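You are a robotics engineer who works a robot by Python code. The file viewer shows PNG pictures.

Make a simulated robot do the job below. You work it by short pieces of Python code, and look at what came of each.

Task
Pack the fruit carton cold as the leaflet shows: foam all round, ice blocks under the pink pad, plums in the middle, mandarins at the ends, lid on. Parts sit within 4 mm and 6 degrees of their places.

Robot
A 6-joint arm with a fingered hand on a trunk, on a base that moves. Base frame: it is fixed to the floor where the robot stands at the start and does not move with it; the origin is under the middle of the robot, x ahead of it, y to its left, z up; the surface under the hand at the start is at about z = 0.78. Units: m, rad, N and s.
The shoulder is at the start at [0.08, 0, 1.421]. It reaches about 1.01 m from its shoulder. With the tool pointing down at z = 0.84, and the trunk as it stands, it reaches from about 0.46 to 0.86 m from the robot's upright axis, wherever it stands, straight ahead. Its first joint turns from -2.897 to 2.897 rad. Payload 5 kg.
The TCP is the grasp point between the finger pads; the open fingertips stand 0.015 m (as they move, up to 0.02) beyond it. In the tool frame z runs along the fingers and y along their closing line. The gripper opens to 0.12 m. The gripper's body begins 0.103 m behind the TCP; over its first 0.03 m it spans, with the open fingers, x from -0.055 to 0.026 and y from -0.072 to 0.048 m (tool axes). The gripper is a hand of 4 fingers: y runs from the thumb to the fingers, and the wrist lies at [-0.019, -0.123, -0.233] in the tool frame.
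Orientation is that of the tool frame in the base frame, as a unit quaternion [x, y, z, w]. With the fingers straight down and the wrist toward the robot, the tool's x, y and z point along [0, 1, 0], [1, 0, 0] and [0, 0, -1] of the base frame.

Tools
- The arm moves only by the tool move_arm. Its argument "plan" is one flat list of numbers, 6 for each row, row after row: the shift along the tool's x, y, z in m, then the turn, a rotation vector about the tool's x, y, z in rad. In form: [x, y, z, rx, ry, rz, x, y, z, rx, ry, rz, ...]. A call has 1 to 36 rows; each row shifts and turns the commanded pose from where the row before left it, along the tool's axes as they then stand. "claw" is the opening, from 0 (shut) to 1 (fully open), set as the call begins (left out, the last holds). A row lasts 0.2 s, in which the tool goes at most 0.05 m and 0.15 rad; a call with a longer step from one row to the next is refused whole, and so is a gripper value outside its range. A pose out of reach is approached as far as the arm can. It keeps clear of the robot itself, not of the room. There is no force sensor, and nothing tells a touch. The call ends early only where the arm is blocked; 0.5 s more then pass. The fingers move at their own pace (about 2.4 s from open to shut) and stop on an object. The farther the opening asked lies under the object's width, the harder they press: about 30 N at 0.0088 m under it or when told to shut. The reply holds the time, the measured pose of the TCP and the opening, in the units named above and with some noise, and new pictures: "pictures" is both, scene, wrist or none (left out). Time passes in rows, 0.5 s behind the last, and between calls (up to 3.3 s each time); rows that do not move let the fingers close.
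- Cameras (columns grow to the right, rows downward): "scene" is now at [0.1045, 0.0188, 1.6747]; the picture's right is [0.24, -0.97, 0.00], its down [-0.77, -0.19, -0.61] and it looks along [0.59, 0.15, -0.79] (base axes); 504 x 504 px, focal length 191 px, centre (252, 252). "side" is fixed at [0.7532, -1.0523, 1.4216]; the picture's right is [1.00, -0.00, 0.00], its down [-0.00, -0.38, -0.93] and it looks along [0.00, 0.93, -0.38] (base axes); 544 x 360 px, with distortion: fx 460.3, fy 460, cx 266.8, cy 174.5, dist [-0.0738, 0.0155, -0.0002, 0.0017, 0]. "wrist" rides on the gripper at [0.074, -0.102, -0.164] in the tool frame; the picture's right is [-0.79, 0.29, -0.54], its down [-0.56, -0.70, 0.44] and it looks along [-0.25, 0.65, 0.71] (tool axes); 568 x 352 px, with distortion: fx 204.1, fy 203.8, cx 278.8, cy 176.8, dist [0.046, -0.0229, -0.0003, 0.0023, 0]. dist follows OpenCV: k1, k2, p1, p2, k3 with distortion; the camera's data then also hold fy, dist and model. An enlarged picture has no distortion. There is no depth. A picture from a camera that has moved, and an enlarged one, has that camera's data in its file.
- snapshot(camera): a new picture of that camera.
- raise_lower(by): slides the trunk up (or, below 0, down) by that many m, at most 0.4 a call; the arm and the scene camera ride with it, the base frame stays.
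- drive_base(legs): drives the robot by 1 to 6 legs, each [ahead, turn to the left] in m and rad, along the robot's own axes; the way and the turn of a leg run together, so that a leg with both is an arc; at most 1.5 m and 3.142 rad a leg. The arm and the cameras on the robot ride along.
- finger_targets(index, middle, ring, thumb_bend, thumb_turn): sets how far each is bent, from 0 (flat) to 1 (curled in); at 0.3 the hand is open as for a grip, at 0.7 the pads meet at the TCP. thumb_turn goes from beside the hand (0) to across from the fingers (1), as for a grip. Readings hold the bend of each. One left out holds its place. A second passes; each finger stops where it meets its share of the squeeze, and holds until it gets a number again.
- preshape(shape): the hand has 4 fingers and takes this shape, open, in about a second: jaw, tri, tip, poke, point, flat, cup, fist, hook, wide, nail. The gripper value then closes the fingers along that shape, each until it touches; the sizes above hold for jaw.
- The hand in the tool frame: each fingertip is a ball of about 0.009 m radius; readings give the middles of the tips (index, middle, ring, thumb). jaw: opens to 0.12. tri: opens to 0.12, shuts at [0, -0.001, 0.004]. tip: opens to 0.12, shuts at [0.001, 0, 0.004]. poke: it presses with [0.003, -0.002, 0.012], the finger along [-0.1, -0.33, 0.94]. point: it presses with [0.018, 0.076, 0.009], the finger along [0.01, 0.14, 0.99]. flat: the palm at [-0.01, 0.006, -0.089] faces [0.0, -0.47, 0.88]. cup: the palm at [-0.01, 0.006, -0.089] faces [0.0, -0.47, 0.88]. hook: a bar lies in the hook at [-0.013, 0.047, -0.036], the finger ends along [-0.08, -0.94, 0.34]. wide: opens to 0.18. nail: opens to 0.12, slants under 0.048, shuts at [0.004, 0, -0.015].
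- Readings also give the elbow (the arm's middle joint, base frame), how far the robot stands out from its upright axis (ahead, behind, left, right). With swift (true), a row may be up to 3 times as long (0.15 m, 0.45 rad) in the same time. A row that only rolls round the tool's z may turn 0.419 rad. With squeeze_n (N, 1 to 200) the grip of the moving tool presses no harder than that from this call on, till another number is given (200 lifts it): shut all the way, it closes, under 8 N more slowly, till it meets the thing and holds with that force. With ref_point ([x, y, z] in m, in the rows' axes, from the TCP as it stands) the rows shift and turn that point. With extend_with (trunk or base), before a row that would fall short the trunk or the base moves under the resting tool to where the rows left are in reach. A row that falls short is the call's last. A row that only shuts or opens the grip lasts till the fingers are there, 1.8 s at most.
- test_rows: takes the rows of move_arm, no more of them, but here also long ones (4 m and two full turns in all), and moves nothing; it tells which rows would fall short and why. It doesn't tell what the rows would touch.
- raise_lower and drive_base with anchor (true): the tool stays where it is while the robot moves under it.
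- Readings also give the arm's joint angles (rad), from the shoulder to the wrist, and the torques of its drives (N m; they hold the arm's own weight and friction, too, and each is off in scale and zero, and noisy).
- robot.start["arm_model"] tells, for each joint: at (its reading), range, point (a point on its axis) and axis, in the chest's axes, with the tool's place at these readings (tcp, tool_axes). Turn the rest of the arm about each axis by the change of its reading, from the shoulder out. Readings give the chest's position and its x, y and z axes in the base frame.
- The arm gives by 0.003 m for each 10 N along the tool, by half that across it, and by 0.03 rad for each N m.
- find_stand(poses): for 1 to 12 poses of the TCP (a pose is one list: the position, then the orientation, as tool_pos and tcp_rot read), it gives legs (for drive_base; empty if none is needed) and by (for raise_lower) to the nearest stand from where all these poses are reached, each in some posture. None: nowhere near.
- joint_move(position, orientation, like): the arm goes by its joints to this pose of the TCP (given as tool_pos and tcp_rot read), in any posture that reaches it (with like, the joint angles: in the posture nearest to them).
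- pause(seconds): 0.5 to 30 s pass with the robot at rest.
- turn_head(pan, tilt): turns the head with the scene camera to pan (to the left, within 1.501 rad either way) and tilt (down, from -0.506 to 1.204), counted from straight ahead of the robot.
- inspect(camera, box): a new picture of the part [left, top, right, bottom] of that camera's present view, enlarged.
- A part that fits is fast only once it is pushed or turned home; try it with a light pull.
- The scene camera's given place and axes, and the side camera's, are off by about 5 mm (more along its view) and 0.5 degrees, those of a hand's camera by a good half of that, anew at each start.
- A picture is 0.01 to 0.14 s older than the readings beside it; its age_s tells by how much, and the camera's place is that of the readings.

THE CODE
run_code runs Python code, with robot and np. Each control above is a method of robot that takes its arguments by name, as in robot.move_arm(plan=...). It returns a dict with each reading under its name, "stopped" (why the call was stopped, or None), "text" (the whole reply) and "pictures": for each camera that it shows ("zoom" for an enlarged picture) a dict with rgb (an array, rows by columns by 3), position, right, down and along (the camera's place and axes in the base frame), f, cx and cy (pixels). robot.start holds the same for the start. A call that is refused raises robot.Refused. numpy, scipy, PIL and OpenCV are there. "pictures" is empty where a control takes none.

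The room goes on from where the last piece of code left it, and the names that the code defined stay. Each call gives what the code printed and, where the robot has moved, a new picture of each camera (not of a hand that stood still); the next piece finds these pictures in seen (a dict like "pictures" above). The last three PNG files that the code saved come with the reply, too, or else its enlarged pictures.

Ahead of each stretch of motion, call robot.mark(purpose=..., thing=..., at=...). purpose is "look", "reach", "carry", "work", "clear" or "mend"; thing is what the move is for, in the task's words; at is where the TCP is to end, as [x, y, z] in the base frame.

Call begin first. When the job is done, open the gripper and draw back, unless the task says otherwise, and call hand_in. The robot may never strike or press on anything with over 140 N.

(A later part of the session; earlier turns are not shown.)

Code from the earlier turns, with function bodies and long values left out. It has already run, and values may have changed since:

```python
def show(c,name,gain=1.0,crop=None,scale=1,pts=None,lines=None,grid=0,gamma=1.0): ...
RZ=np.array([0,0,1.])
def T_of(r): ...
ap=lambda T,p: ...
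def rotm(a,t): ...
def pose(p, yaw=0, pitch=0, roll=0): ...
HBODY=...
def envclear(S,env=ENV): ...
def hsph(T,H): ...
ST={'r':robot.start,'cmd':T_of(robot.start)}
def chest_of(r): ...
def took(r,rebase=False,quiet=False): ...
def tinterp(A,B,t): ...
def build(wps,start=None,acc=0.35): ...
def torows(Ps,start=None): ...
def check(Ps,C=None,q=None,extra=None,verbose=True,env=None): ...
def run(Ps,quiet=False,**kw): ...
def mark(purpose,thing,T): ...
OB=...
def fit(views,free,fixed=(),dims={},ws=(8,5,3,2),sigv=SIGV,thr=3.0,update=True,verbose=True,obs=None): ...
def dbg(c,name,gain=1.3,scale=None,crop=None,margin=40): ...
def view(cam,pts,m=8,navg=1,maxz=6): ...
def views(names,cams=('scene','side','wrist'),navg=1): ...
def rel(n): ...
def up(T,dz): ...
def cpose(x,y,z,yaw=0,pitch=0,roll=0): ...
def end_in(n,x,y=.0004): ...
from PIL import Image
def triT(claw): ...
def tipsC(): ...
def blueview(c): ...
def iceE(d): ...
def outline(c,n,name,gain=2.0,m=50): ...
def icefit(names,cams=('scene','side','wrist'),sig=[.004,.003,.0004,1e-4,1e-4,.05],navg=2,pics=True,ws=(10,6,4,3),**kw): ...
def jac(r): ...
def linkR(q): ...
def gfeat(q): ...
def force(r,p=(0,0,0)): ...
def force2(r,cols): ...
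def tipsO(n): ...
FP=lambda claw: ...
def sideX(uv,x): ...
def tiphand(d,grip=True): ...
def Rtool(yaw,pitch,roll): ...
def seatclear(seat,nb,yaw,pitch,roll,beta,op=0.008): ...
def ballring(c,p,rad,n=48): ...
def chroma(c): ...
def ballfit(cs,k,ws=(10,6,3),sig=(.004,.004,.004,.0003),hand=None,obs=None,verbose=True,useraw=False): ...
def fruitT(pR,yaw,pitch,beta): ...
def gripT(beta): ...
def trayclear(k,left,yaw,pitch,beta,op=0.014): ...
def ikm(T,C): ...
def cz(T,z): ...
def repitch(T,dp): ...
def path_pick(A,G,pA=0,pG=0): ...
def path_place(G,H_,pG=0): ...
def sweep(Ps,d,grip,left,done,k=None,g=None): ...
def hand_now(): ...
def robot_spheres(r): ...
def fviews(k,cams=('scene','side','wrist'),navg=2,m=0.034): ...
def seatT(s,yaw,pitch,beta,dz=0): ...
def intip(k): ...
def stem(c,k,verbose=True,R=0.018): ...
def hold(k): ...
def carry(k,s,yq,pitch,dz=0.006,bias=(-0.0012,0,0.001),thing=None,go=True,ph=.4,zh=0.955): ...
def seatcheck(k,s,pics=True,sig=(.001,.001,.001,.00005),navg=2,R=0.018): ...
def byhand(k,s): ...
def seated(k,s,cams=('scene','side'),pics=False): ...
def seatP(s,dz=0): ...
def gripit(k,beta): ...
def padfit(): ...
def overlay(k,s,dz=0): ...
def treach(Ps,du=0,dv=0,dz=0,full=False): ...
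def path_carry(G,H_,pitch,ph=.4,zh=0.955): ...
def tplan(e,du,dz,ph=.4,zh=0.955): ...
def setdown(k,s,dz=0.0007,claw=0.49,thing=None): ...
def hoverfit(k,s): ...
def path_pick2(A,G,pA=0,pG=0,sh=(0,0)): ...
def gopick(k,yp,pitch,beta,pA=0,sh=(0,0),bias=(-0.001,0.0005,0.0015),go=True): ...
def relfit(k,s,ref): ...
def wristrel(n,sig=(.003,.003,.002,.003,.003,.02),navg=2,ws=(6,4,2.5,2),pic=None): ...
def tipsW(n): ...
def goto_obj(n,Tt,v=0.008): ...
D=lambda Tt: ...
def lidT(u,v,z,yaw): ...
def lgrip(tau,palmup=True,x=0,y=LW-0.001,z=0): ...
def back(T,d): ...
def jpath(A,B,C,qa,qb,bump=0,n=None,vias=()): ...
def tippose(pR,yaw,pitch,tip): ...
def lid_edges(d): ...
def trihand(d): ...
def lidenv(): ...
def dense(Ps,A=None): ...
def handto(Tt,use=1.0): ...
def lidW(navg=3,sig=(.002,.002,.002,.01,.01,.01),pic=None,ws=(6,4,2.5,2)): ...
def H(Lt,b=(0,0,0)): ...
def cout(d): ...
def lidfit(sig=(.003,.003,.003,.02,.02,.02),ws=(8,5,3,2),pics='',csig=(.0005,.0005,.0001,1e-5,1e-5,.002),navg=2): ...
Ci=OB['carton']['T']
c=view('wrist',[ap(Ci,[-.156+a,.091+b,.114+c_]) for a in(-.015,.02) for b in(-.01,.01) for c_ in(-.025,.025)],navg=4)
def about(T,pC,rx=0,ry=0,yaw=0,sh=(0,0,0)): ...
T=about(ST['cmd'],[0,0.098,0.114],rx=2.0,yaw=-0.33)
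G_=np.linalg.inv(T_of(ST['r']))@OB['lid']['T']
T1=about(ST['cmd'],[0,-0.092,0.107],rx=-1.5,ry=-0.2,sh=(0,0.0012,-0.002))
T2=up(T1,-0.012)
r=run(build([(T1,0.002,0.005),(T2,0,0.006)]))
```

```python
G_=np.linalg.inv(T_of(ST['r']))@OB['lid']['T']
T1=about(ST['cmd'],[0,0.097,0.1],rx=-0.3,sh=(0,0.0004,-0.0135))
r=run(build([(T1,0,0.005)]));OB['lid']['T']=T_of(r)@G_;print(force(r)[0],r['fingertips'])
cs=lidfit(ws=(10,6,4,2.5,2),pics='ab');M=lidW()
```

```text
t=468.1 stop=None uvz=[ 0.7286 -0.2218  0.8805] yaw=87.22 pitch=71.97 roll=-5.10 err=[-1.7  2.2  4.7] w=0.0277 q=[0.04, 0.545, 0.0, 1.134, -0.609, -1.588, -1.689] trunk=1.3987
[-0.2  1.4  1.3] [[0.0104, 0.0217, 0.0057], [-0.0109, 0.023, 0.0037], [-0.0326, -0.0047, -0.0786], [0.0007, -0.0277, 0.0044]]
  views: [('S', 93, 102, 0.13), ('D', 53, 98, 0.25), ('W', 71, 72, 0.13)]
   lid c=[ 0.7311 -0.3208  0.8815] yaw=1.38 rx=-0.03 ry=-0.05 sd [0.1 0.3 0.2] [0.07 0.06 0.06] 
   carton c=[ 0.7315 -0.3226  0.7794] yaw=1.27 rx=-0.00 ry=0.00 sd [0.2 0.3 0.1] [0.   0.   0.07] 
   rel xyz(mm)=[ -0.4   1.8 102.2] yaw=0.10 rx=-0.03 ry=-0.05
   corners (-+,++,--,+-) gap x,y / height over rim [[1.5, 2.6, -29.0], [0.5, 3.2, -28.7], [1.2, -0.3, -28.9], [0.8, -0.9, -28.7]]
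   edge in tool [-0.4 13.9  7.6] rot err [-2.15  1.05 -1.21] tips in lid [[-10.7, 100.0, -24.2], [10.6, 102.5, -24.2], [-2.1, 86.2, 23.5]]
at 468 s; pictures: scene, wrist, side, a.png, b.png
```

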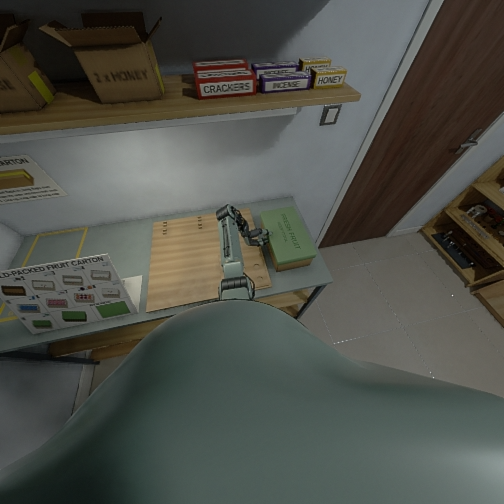

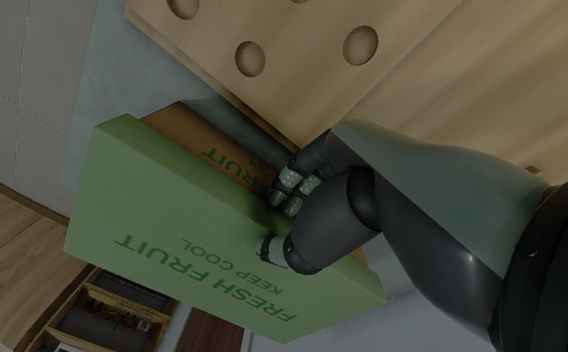

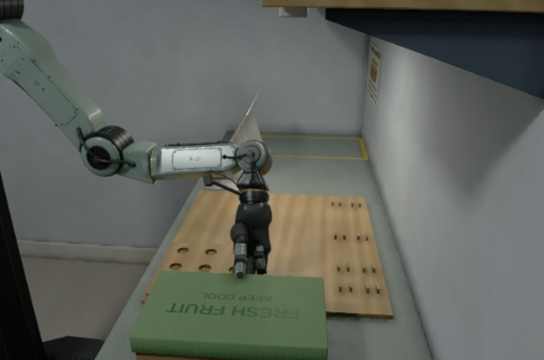

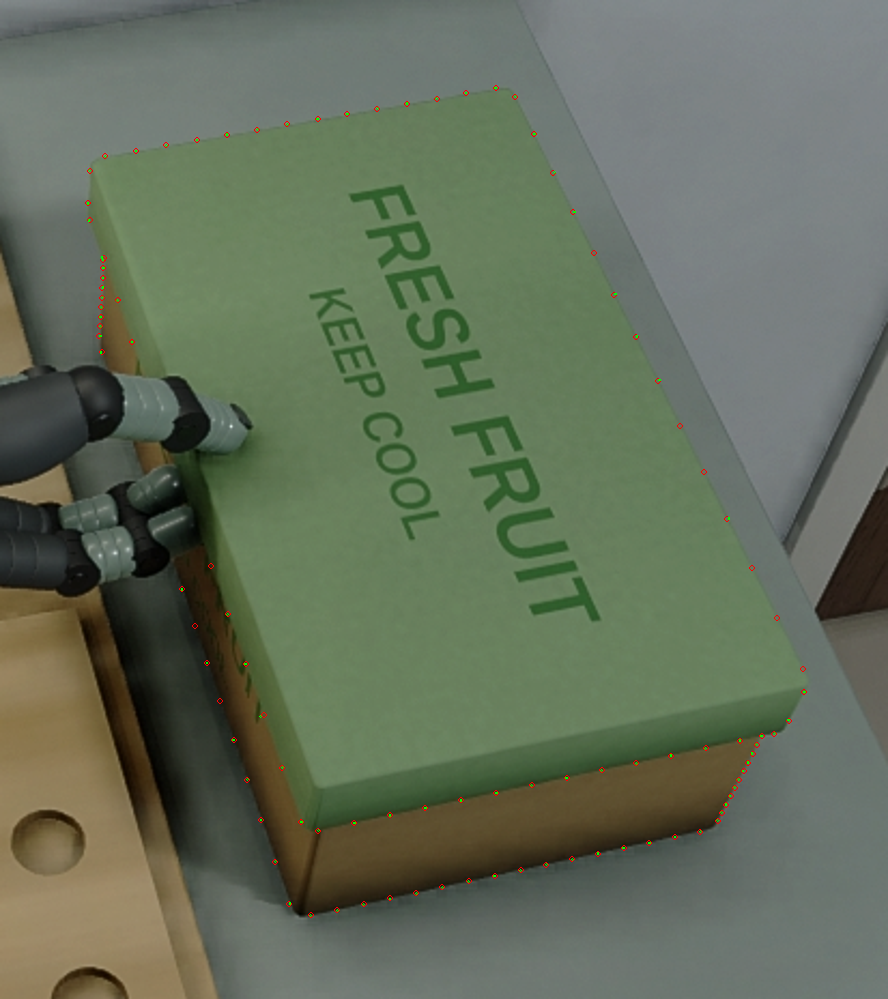

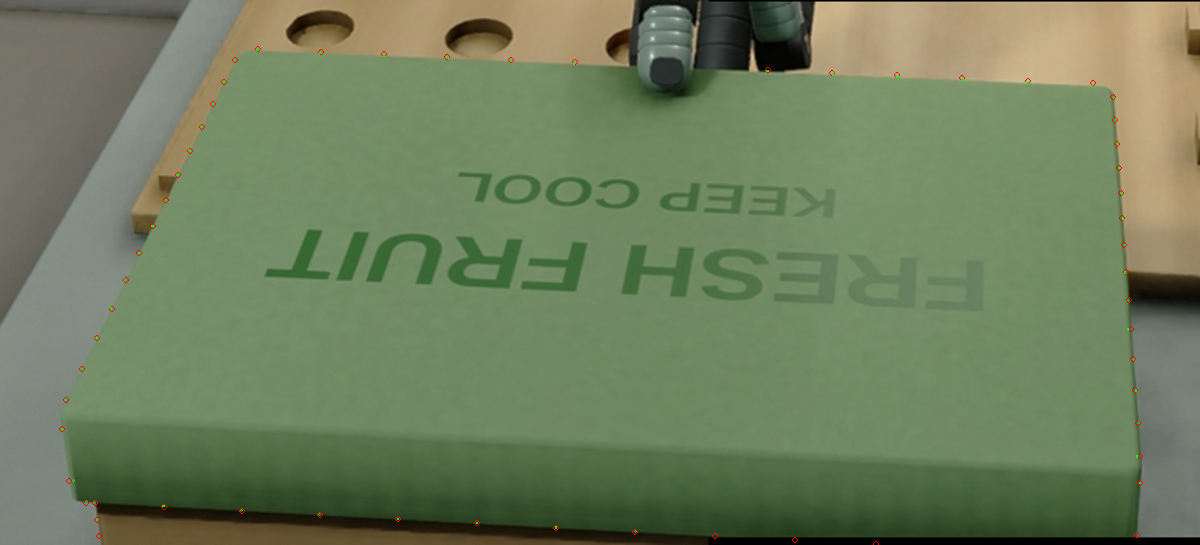

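```python
mark('clear','lid',back(ST['cmd'],0.03))
r=run([ST['cmd']],claw=0.45);print(force(r)[0],r['fingertips'])
A=ST['cmd'];Rc=OB['carton']['T'][:3,:3];ztop=0.1192
P1=cpose(0,0,ztop+0.016+0.035,15,0)
A1=A.copy();A1[:3,3]+=Rc@np.array([0,0.028,0.008]);A2=repitch(A1,-8);A2[:3,3]+=Rc@np.array([0,0.0,0.075])
C=chest_of(r);J,qb=jpath(A2,up(P1,0.012),C,np.array(r['joint angles']),np.array([0.6,0.5,0,1.4,0.36,-1.44,-0.8]),bump=0.01,n=5)
Ps=build([(A1,0.012,0.02),(A2,0.03,0.04)]+[(T,0.05,0.046) for T in J[:-1]]+[(P1,0,0.04)])
E=lidenv();qs=check(dense(Ps),extra=trihand(0.074),env=E);tx=robot.test_rows(plan=torows(Ps+[up(P1,-0.047)]))['text'].split('\n')[0];print(tx)
cl=[envclear(np.r_[hsph(T,HBODY),hsph(T,trihand(0.074))],E)['lid'] for T in Ps];print(np.round(cl,3))
if 'every row' in tx and min(cl[2:])>0.008 and r['gripper_width']>0.048:
    mark('reach','lid',up(P1,-0.035));r=run(Ps);print(force(r)[0])
    cs=lidfit(ws=(6,4,2.5,2),pics='ab')
```

```text
t=469.6 stop=None uvz=[ 0.726  -0.2214  0.879 ] yaw=87.87 pitch=72.08 roll=-4.78 err=[-4.3  2.5  3.2] w=0.0538 q=[0.04, 0.543, 0.0, 1.134, -0.607, -1.585, -1.691] trunk=1.3972
[-0.3  0.  -2.9] [[0.0104, 0.0362, 0.005], [-0.0117, 0.0354, 0.0042], [-0.0328, -0.0082, -0.0655], [-0.0001, -0.038, 0.0038]]
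rows=36 ikerr=0.0000 elbow=[1.11,1.37] wrist=-1.84 j7=[-1.78,-0.85] sh=0.56 {'table': 0.041, 'cw3': 0.003, 'board': 0.029, 'tray': 0.021, 'lid': -0.002}
every row is in reach
[ 0.003  0.017  0.027  0.031  0.022  0.011  0.004 -0.002 -0.002 -0.     0.003  0.008  0.014  0.02   0.026  0.031  0.034  0.035]
at 470 s; pictures: scene, wrist, side
```

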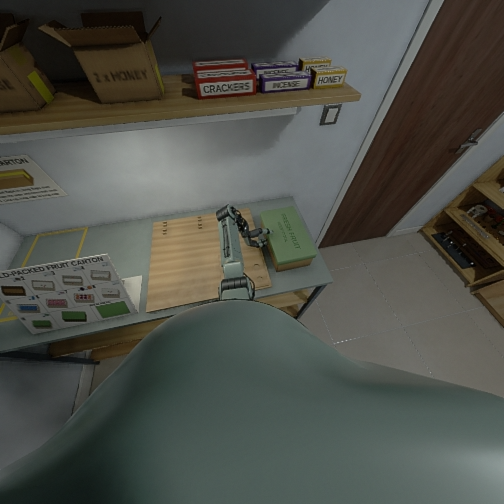

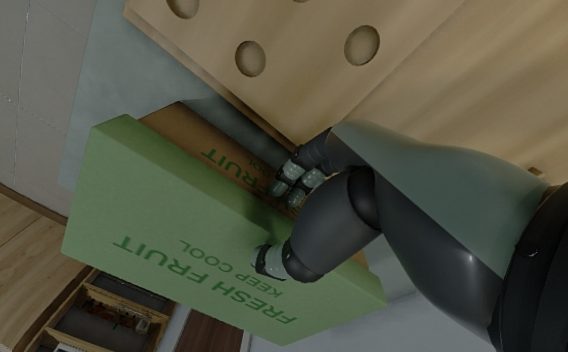

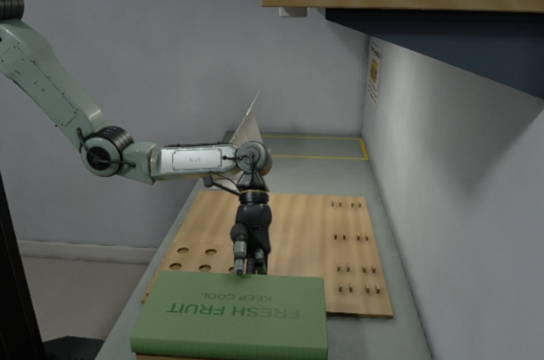

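```python
A2=repitch(A1,-6);A2[:3,3]+=Rc@np.array([0,0.0,0.088])
J,qb=jpath(A2,up(P1,0.012),C,np.array(r['joint angles']),np.array([0.6,0.5,0,1.4,0.36,-1.44,-0.8]),bump=0.02,n=5)
Ps=build([(A1,0.012,0.02),(A2,0.03,0.04)]+[(T,0.05,0.046) for T in J[:-1]]+[(P1,0,0.04)])
qs=check(dense(Ps),extra=trihand(0.074),env=E);tx=robot.test_rows(plan=torows(Ps+[up(P1,-0.047)]))['text'].split('\n')[0];print(tx)
cl=[envclear(np.r_[hsph(T,HBODY),hsph(T,trihand(0.074))],E)['lid'] for T in Ps];print(np.round(cl,3))
if 'every row' in tx and min(cl[2:])>0.011:
    mark('reach','lid',up(P1,-0.035));r=run(Ps);print(force(r)[0])
    cs=lidfit(ws=(6,4,2.5,2),pics='ab')
```

```text
rows=36 ikerr=0.0000 elbow=[1.11,1.40] wrist=-1.85 j7=[-1.80,-0.85] sh=0.56 {'table': 0.041, 'cw3': 0.007, 'board': 0.029, 'tray': 0.021, 'lid': 0.002}
every row is in reach
[0.003 0.019 0.026 0.037 0.032 0.023 0.016 0.012 0.012 0.013 0.015 0.018 0.022 0.026 0.03  0.032 0.034 0.035]
t=473.5 stop=None uvz=[ 0.7289 -0.3215  0.9531] yaw=16.47 pitch=-0.31 roll=-0.19 err=[-2.7  1.1  3.5] w=0.0538 q=[0.658, 0.609, 0.0, 1.368, 0.515, -1.562, -0.85] trunk=1.3972
[-0.9  0.1  0.8]
  views: [('S', 52, 52, 0.19), ('D', 52, 97, 0.2), ('W', 21, 40, 0.08)]
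   lid c=[ 0.7313 -0.3213  0.8818] yaw=1.41 rx=-0.23 ry=0.04 sd [0.1 0.3 0.2] [0.11 0.09 0.06] 
   carton c=[ 0.7315 -0.3228  0.7794] yaw=1.30 rx=-0.00 ry=0.00 sd [0.3 0.3 0.1] [0.   0.   0.08] 
   rel xyz(mm)=[ -0.2   1.5 102.4] yaw=0.12 rx=-0.23 ry=0.04
   corners (-+,++,--,+-) gap x,y / height over rim [[1.4, 2.2, -28.9], [0.6, 2.9, -29.1], [1.0, 0.1, -28.1], [1.0, -0.6, -28.4]]
at 474 s; pictures: scene, wrist, side, a.png, b.png
```

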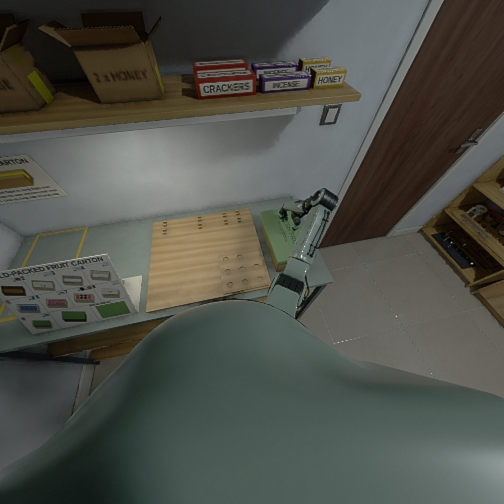

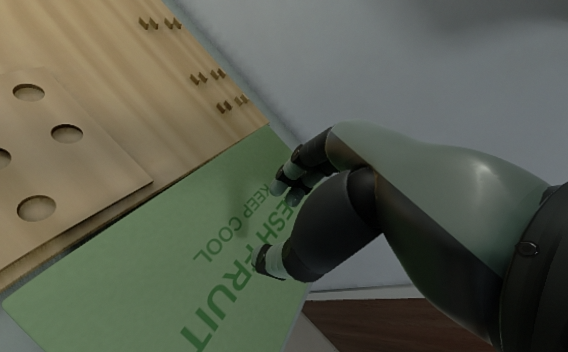

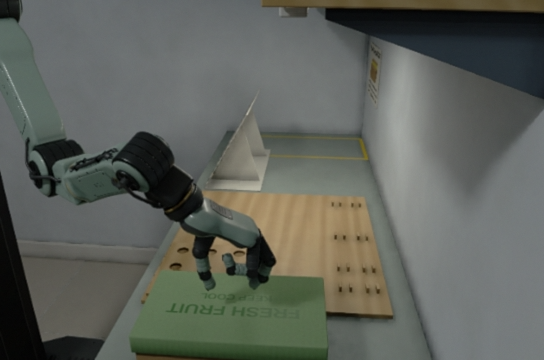

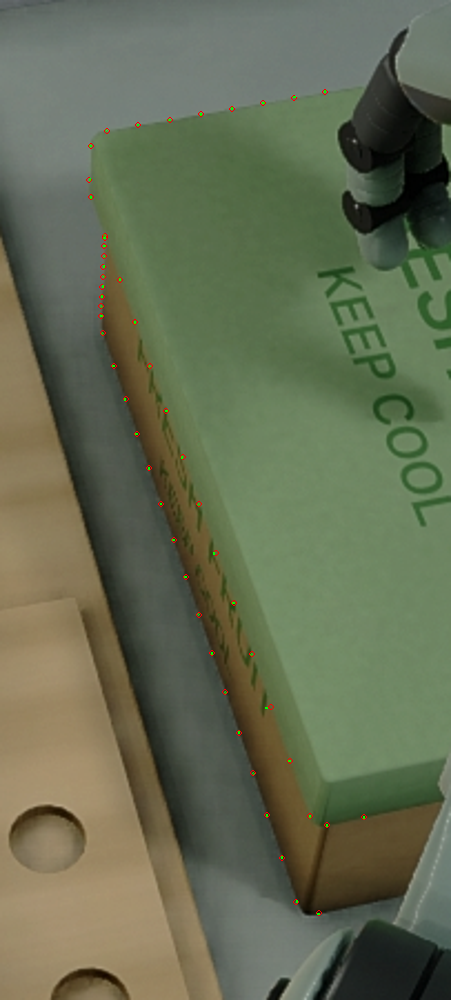

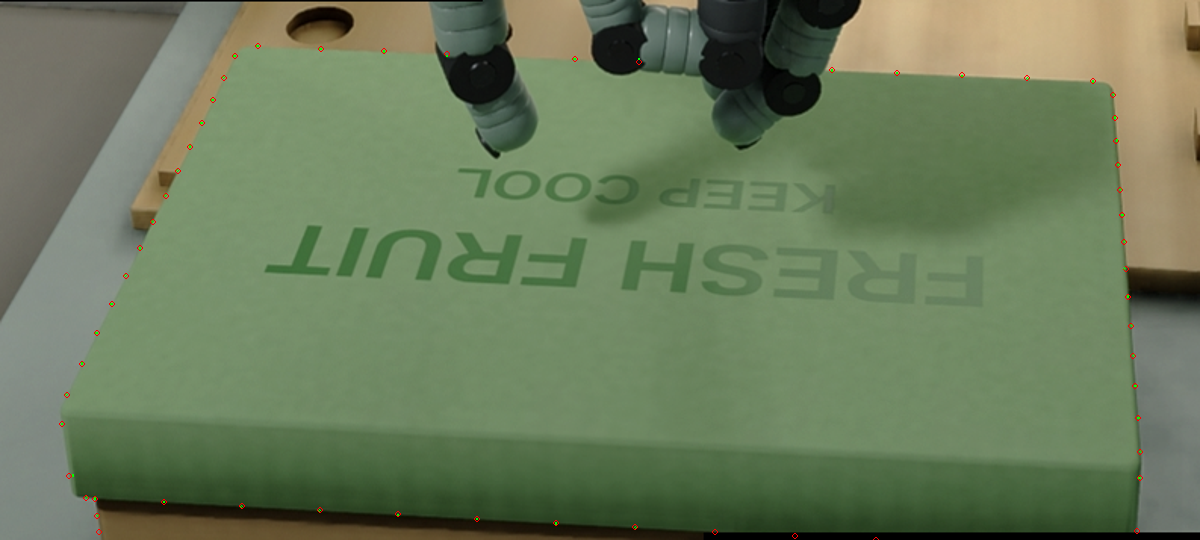

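```python
A=ST['cmd'];Pc=up(A,-0.036);Pp=up(A,-0.0445)
Ps=build([(Pc,0.003,0.008),(Pp,0,0.003)])
mark('work','lid',up(A,-0.038));r=run(Ps,claw=0.0,squeeze_n=20);ST['cmd']=Pp;print(force(r,(0,0,0.012))[0],r['fingertips'],r['stopped'])
cs=lidfit(ws=(5,3,2),pics='b')
```

```text
t=475.6 stop=None uvz=[ 0.7284 -0.3225  0.9134] yaw=16.47 pitch=0.12 roll=-0.40 err=[-3.1  0.1  8.3] w=0.0006 q=[0.654, 0.585, 0.0, 1.292, 0.51, -1.477, -0.899] trunk=1.3987
[-4.  -0.5 10.6] [[0.0111, 0.0055, 0.0049], [-0.0108, 0.0081, 0.005], [-0.0328, -0.0082, -0.0655], [-0.0002, -0.0172, 0.0044]] None
  views: [('S', 54, 54, 0.19), ('D', 47, 95, 0.14), ('W', 26, 41, 0.07)]
   lid c=[ 0.7329 -0.3213  0.8813] yaw=1.36 rx=-0.27 ry=0.05 sd [0.1 0.3 0.2] [0.11 0.08 0.06] 
   carton c=[ 0.7317 -0.323   0.7794] yaw=1.31 rx=-0.00 ry=0.00 sd [0.4 0.3 0.1] [0.   0.   0.08] 
   rel xyz(mm)=[  1.2   1.7 101.9] yaw=0.06 rx=-0.27 ry=0.05
   corners (-+,++,--,+-) gap x,y / height over rim [[-0.1, 2.6, -29.4], [2.1, 2.9, -29.7], [-0.3, -0.3, -28.5], [2.3, -0.6, -28.8]]
at 476 s; pictures: scene, wrist, side, b.png
```

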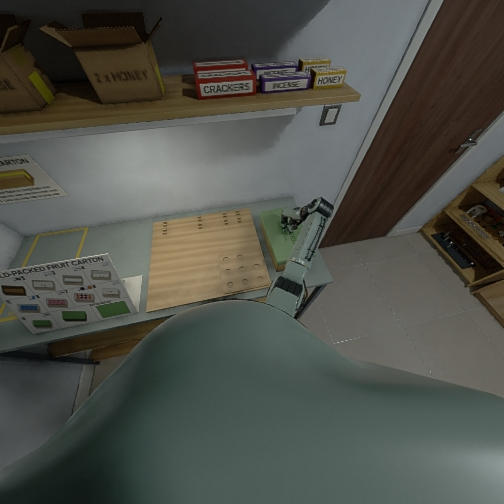

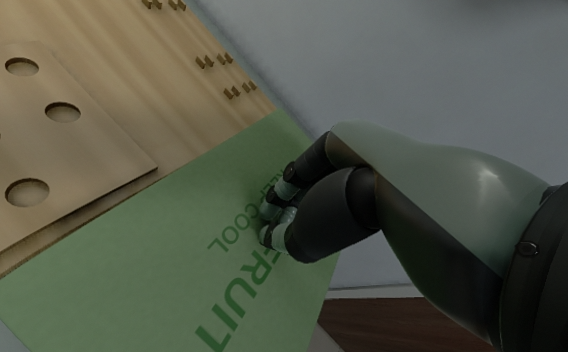

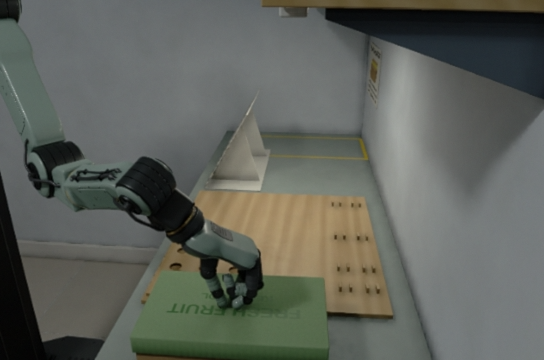

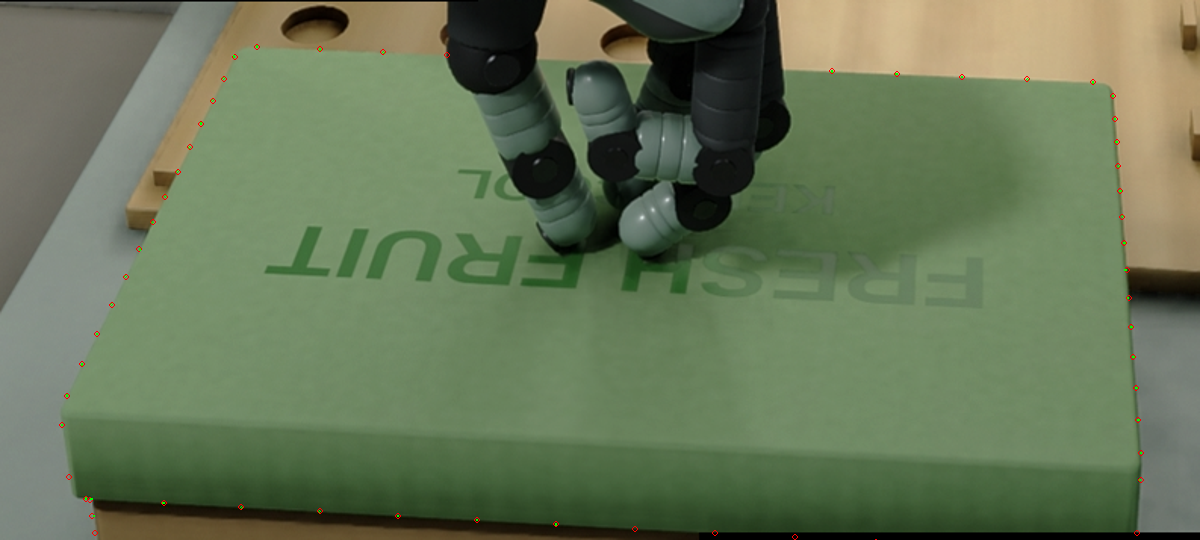

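```python
T=up(ST['cmd'],-0.0065);T[:3,3]+=Rc@np.array([-0.0008,0,0])
r=robot.move_arm(plan=torows([tinterp(ST['cmd'],T,.5),T]),pictures='none');ST['cmd']=T;took(r);print(force(r,(0,0,0.012))[0],r['fingertips'],r['stopped'])
cs=lidfit(ws=(5,3,2),pics='b')
```

```text
t=476.5 stop=None uvz=[ 0.7266 -0.3226  0.9124] yaw=16.31 pitch=-0.12 roll=-0.50 err=[-4.2 -0.1 13.8] w=0.0 q=[0.656, 0.583, 0.0, 1.288, 0.511, -1.47, -0.904] trunk=1.3979
[-4.8 -2.5 16.4] [[0.0115, 0.0018, 0.0039], [-0.0109, 0.0004, 0.0029], [-0.0327, -0.008, -0.072], [-0.0002, -0.0065, 0.003]] None
  views: [('S', 54, 55, 0.13), ('D', 48, 95, 0.11), ('W', 9, 41, 0.14)]
   lid c=[ 0.7333 -0.321   0.8809] yaw=1.37 rx=-0.26 ry=0.06 sd [0.1 0.3 0.2] [0.11 0.08 0.07] 
   carton c=[ 0.732  -0.3229  0.7794] yaw=1.32 rx=-0.00 ry=0.00 sd [0.4 0.3 0.1] [0.   0.   0.08] 
   rel xyz(mm)=[  1.4   1.8 101.6] yaw=0.05 rx=-0.26 ry=0.06
   corners (-+,++,--,+-) gap x,y / height over rim [[-0.3, 2.7, -29.7], [2.3, 3.0, -30.0], [-0.5, -0.4, -28.9], [2.5, -0.7, -29.2]]
at 476 s; pictures: scene, wrist, side, b.png
```

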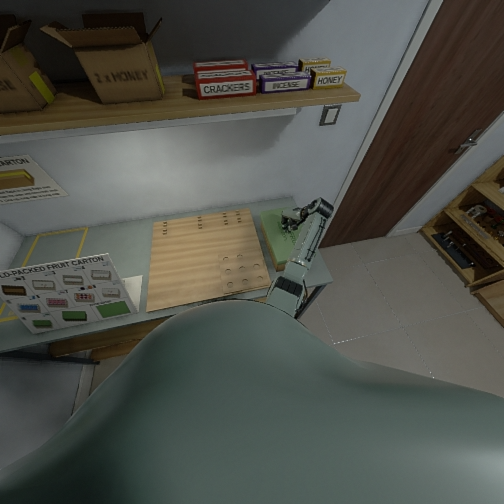

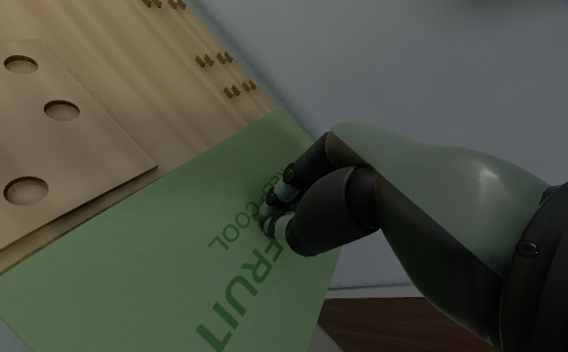

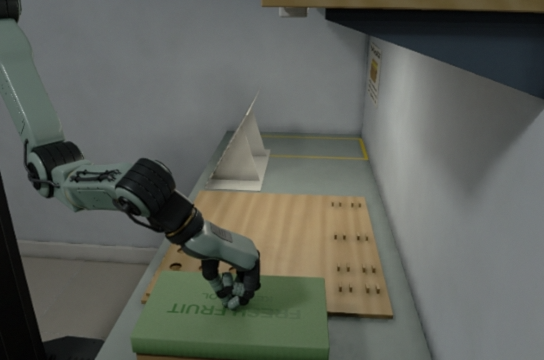

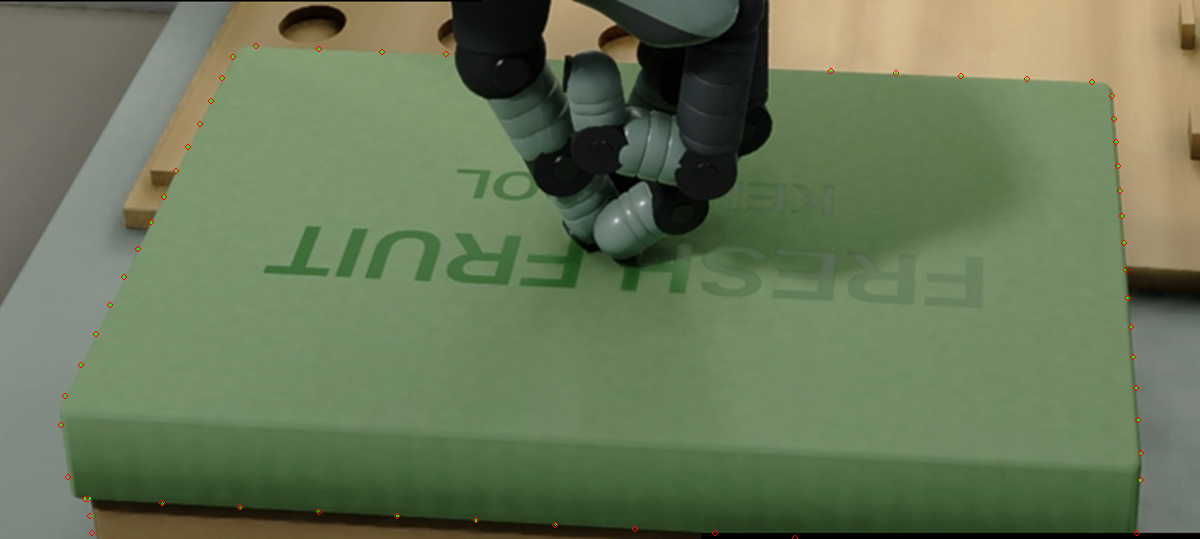

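```python
A=ST['cmd'];A1=up(A,0.04);F=pose([0.62,-0.06,1.0],0,-8)
Ps=build([(tinterp(up(A1,0.05),F,.1),0.03,0.04),(F,0,0.046)],start=A1)
check(Ps);tx=robot.test_rows(plan=torows([A1]+Ps))['text'].split('\n')[0];print(tx)
if 'every row' in tx:
    mark('clear','lid',F)
    r=run(build([(A1,0,0.02)]));r=run(Ps,claw=1.0,squeeze_n=200);print(r['gripper_width'])
    vs=views(['lid','carton'],cams=('scene','side'),navg=3)
    cs=fit(vs,{'lid':[.002,.002,.002,.01,.01,.01],'carton':[.001,.001,.0001,1e-5,1e-5,.004]},ws=(5,3,2));print(rel('lid'))
    dbg(cs[0],'a.png',1.3);dbg(cs[1],'b.png',1.3)
    z=robot.inspect(camera='scene',box=[0,170,340,370])['pictures']['zoom'];Image.fromarray(z['rgb']).resize((z['rgb'].shape[1]*2,z['rgb'].shape[0]*2)).save('c.png')
```

```text
rows=10 ikerr=0.0000 elbow=[1.36,2.32] wrist=-1.67 j7=[-0.84,-0.15] sh=0.06 {}
every row is in reach
t=477.6 stop=None uvz=[ 0.7284 -0.3219  0.9412] yaw=16.56 pitch=-0.15 roll=-0.18 err=[-2.4  0.7  2.6] w=0.0 q=[0.656, 0.597, 0.0, 1.358, 0.513, -1.543, -0.862] trunk=1.3982
t=480.0 stop=None uvz=[ 0.615  -0.0596  1.001 ] yaw=0.35 pitch=-8.30 roll=-0.43 err=[-5.   0.4  1. ] w=0.1191 q=[0.211, 0.049, 0.0, 2.34, 0.157, -1.611, -0.161] trunk=1.3977
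0.1191
  views: [('S', 102, 112, 0.17), ('D', 53, 100, 0.12)]
   lid c=[ 0.7333 -0.3211  0.882 ] yaw=1.33 rx=-0.29 ry=-0.02 sd [0.1 0.3 0.3] [0.09 0.07 0.07] 
   carton c=[ 0.7328 -0.3229  0.7794] yaw=1.29 rx=-0.00 ry=0.00 sd [0.3 0.5 0.1] [0.   0.   0.09] 
xyz(mm)=[  0.6   1.8 102.7] yaw=0.04 rx=-0.29 ry=-0.02
at 480 s; pictures: scene, wrist, side, a.png, b.png, c.png
```

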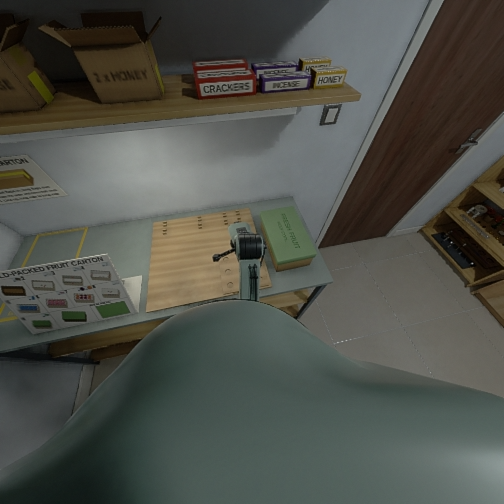

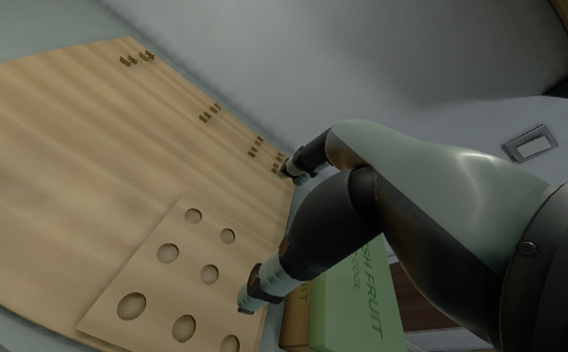

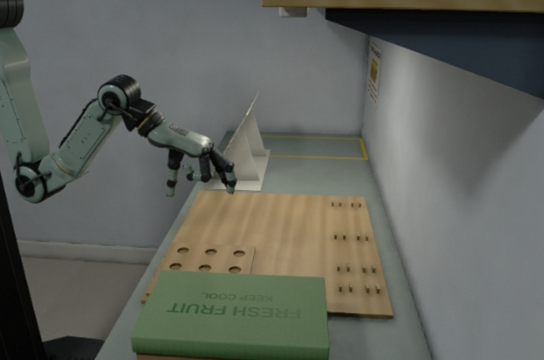

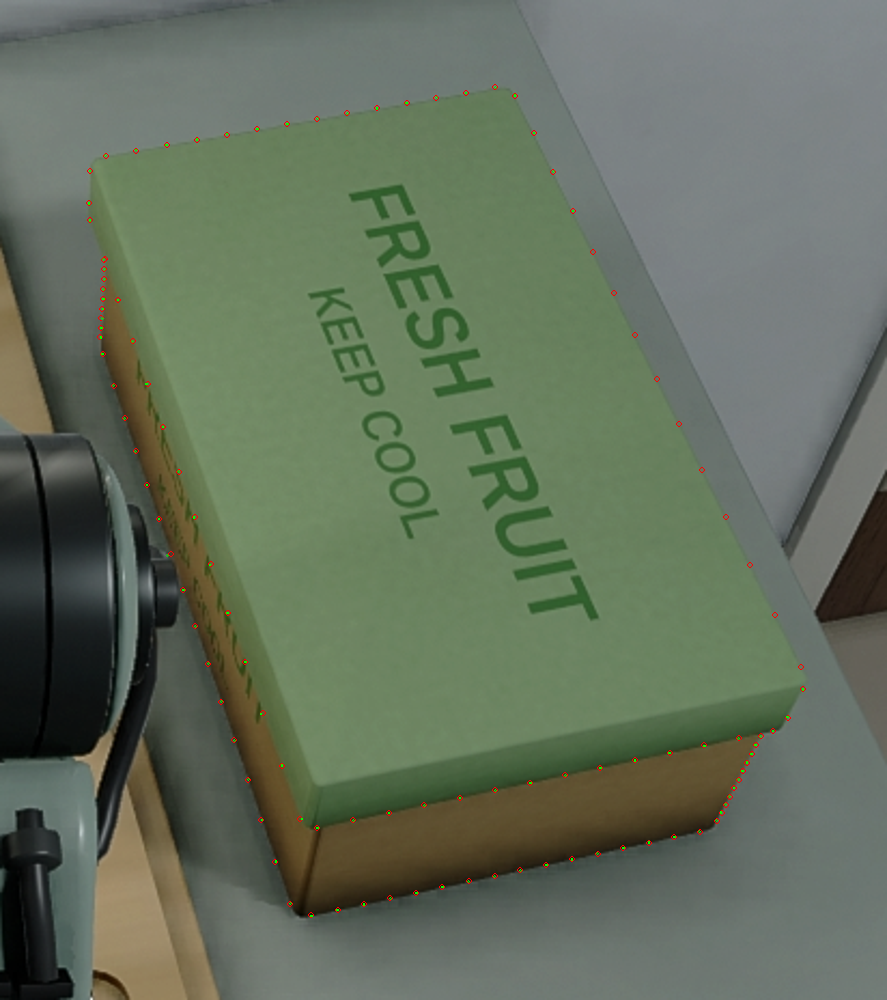

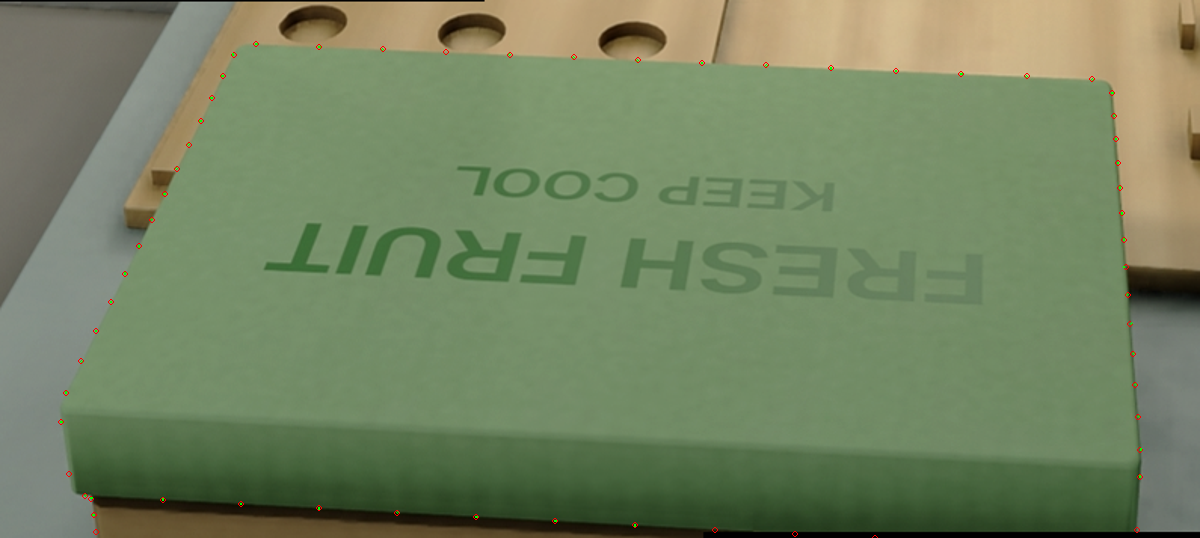

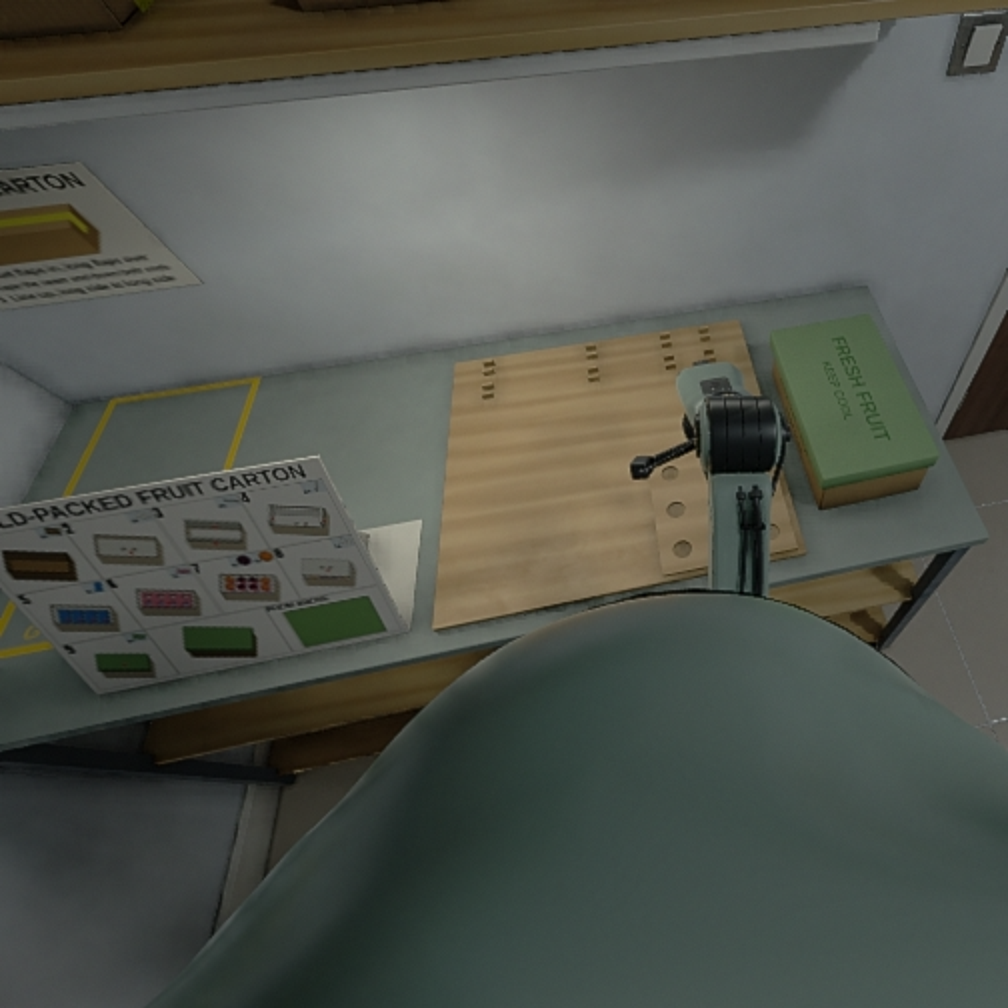

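Request:
hand_in()

```text
Handed in.
```

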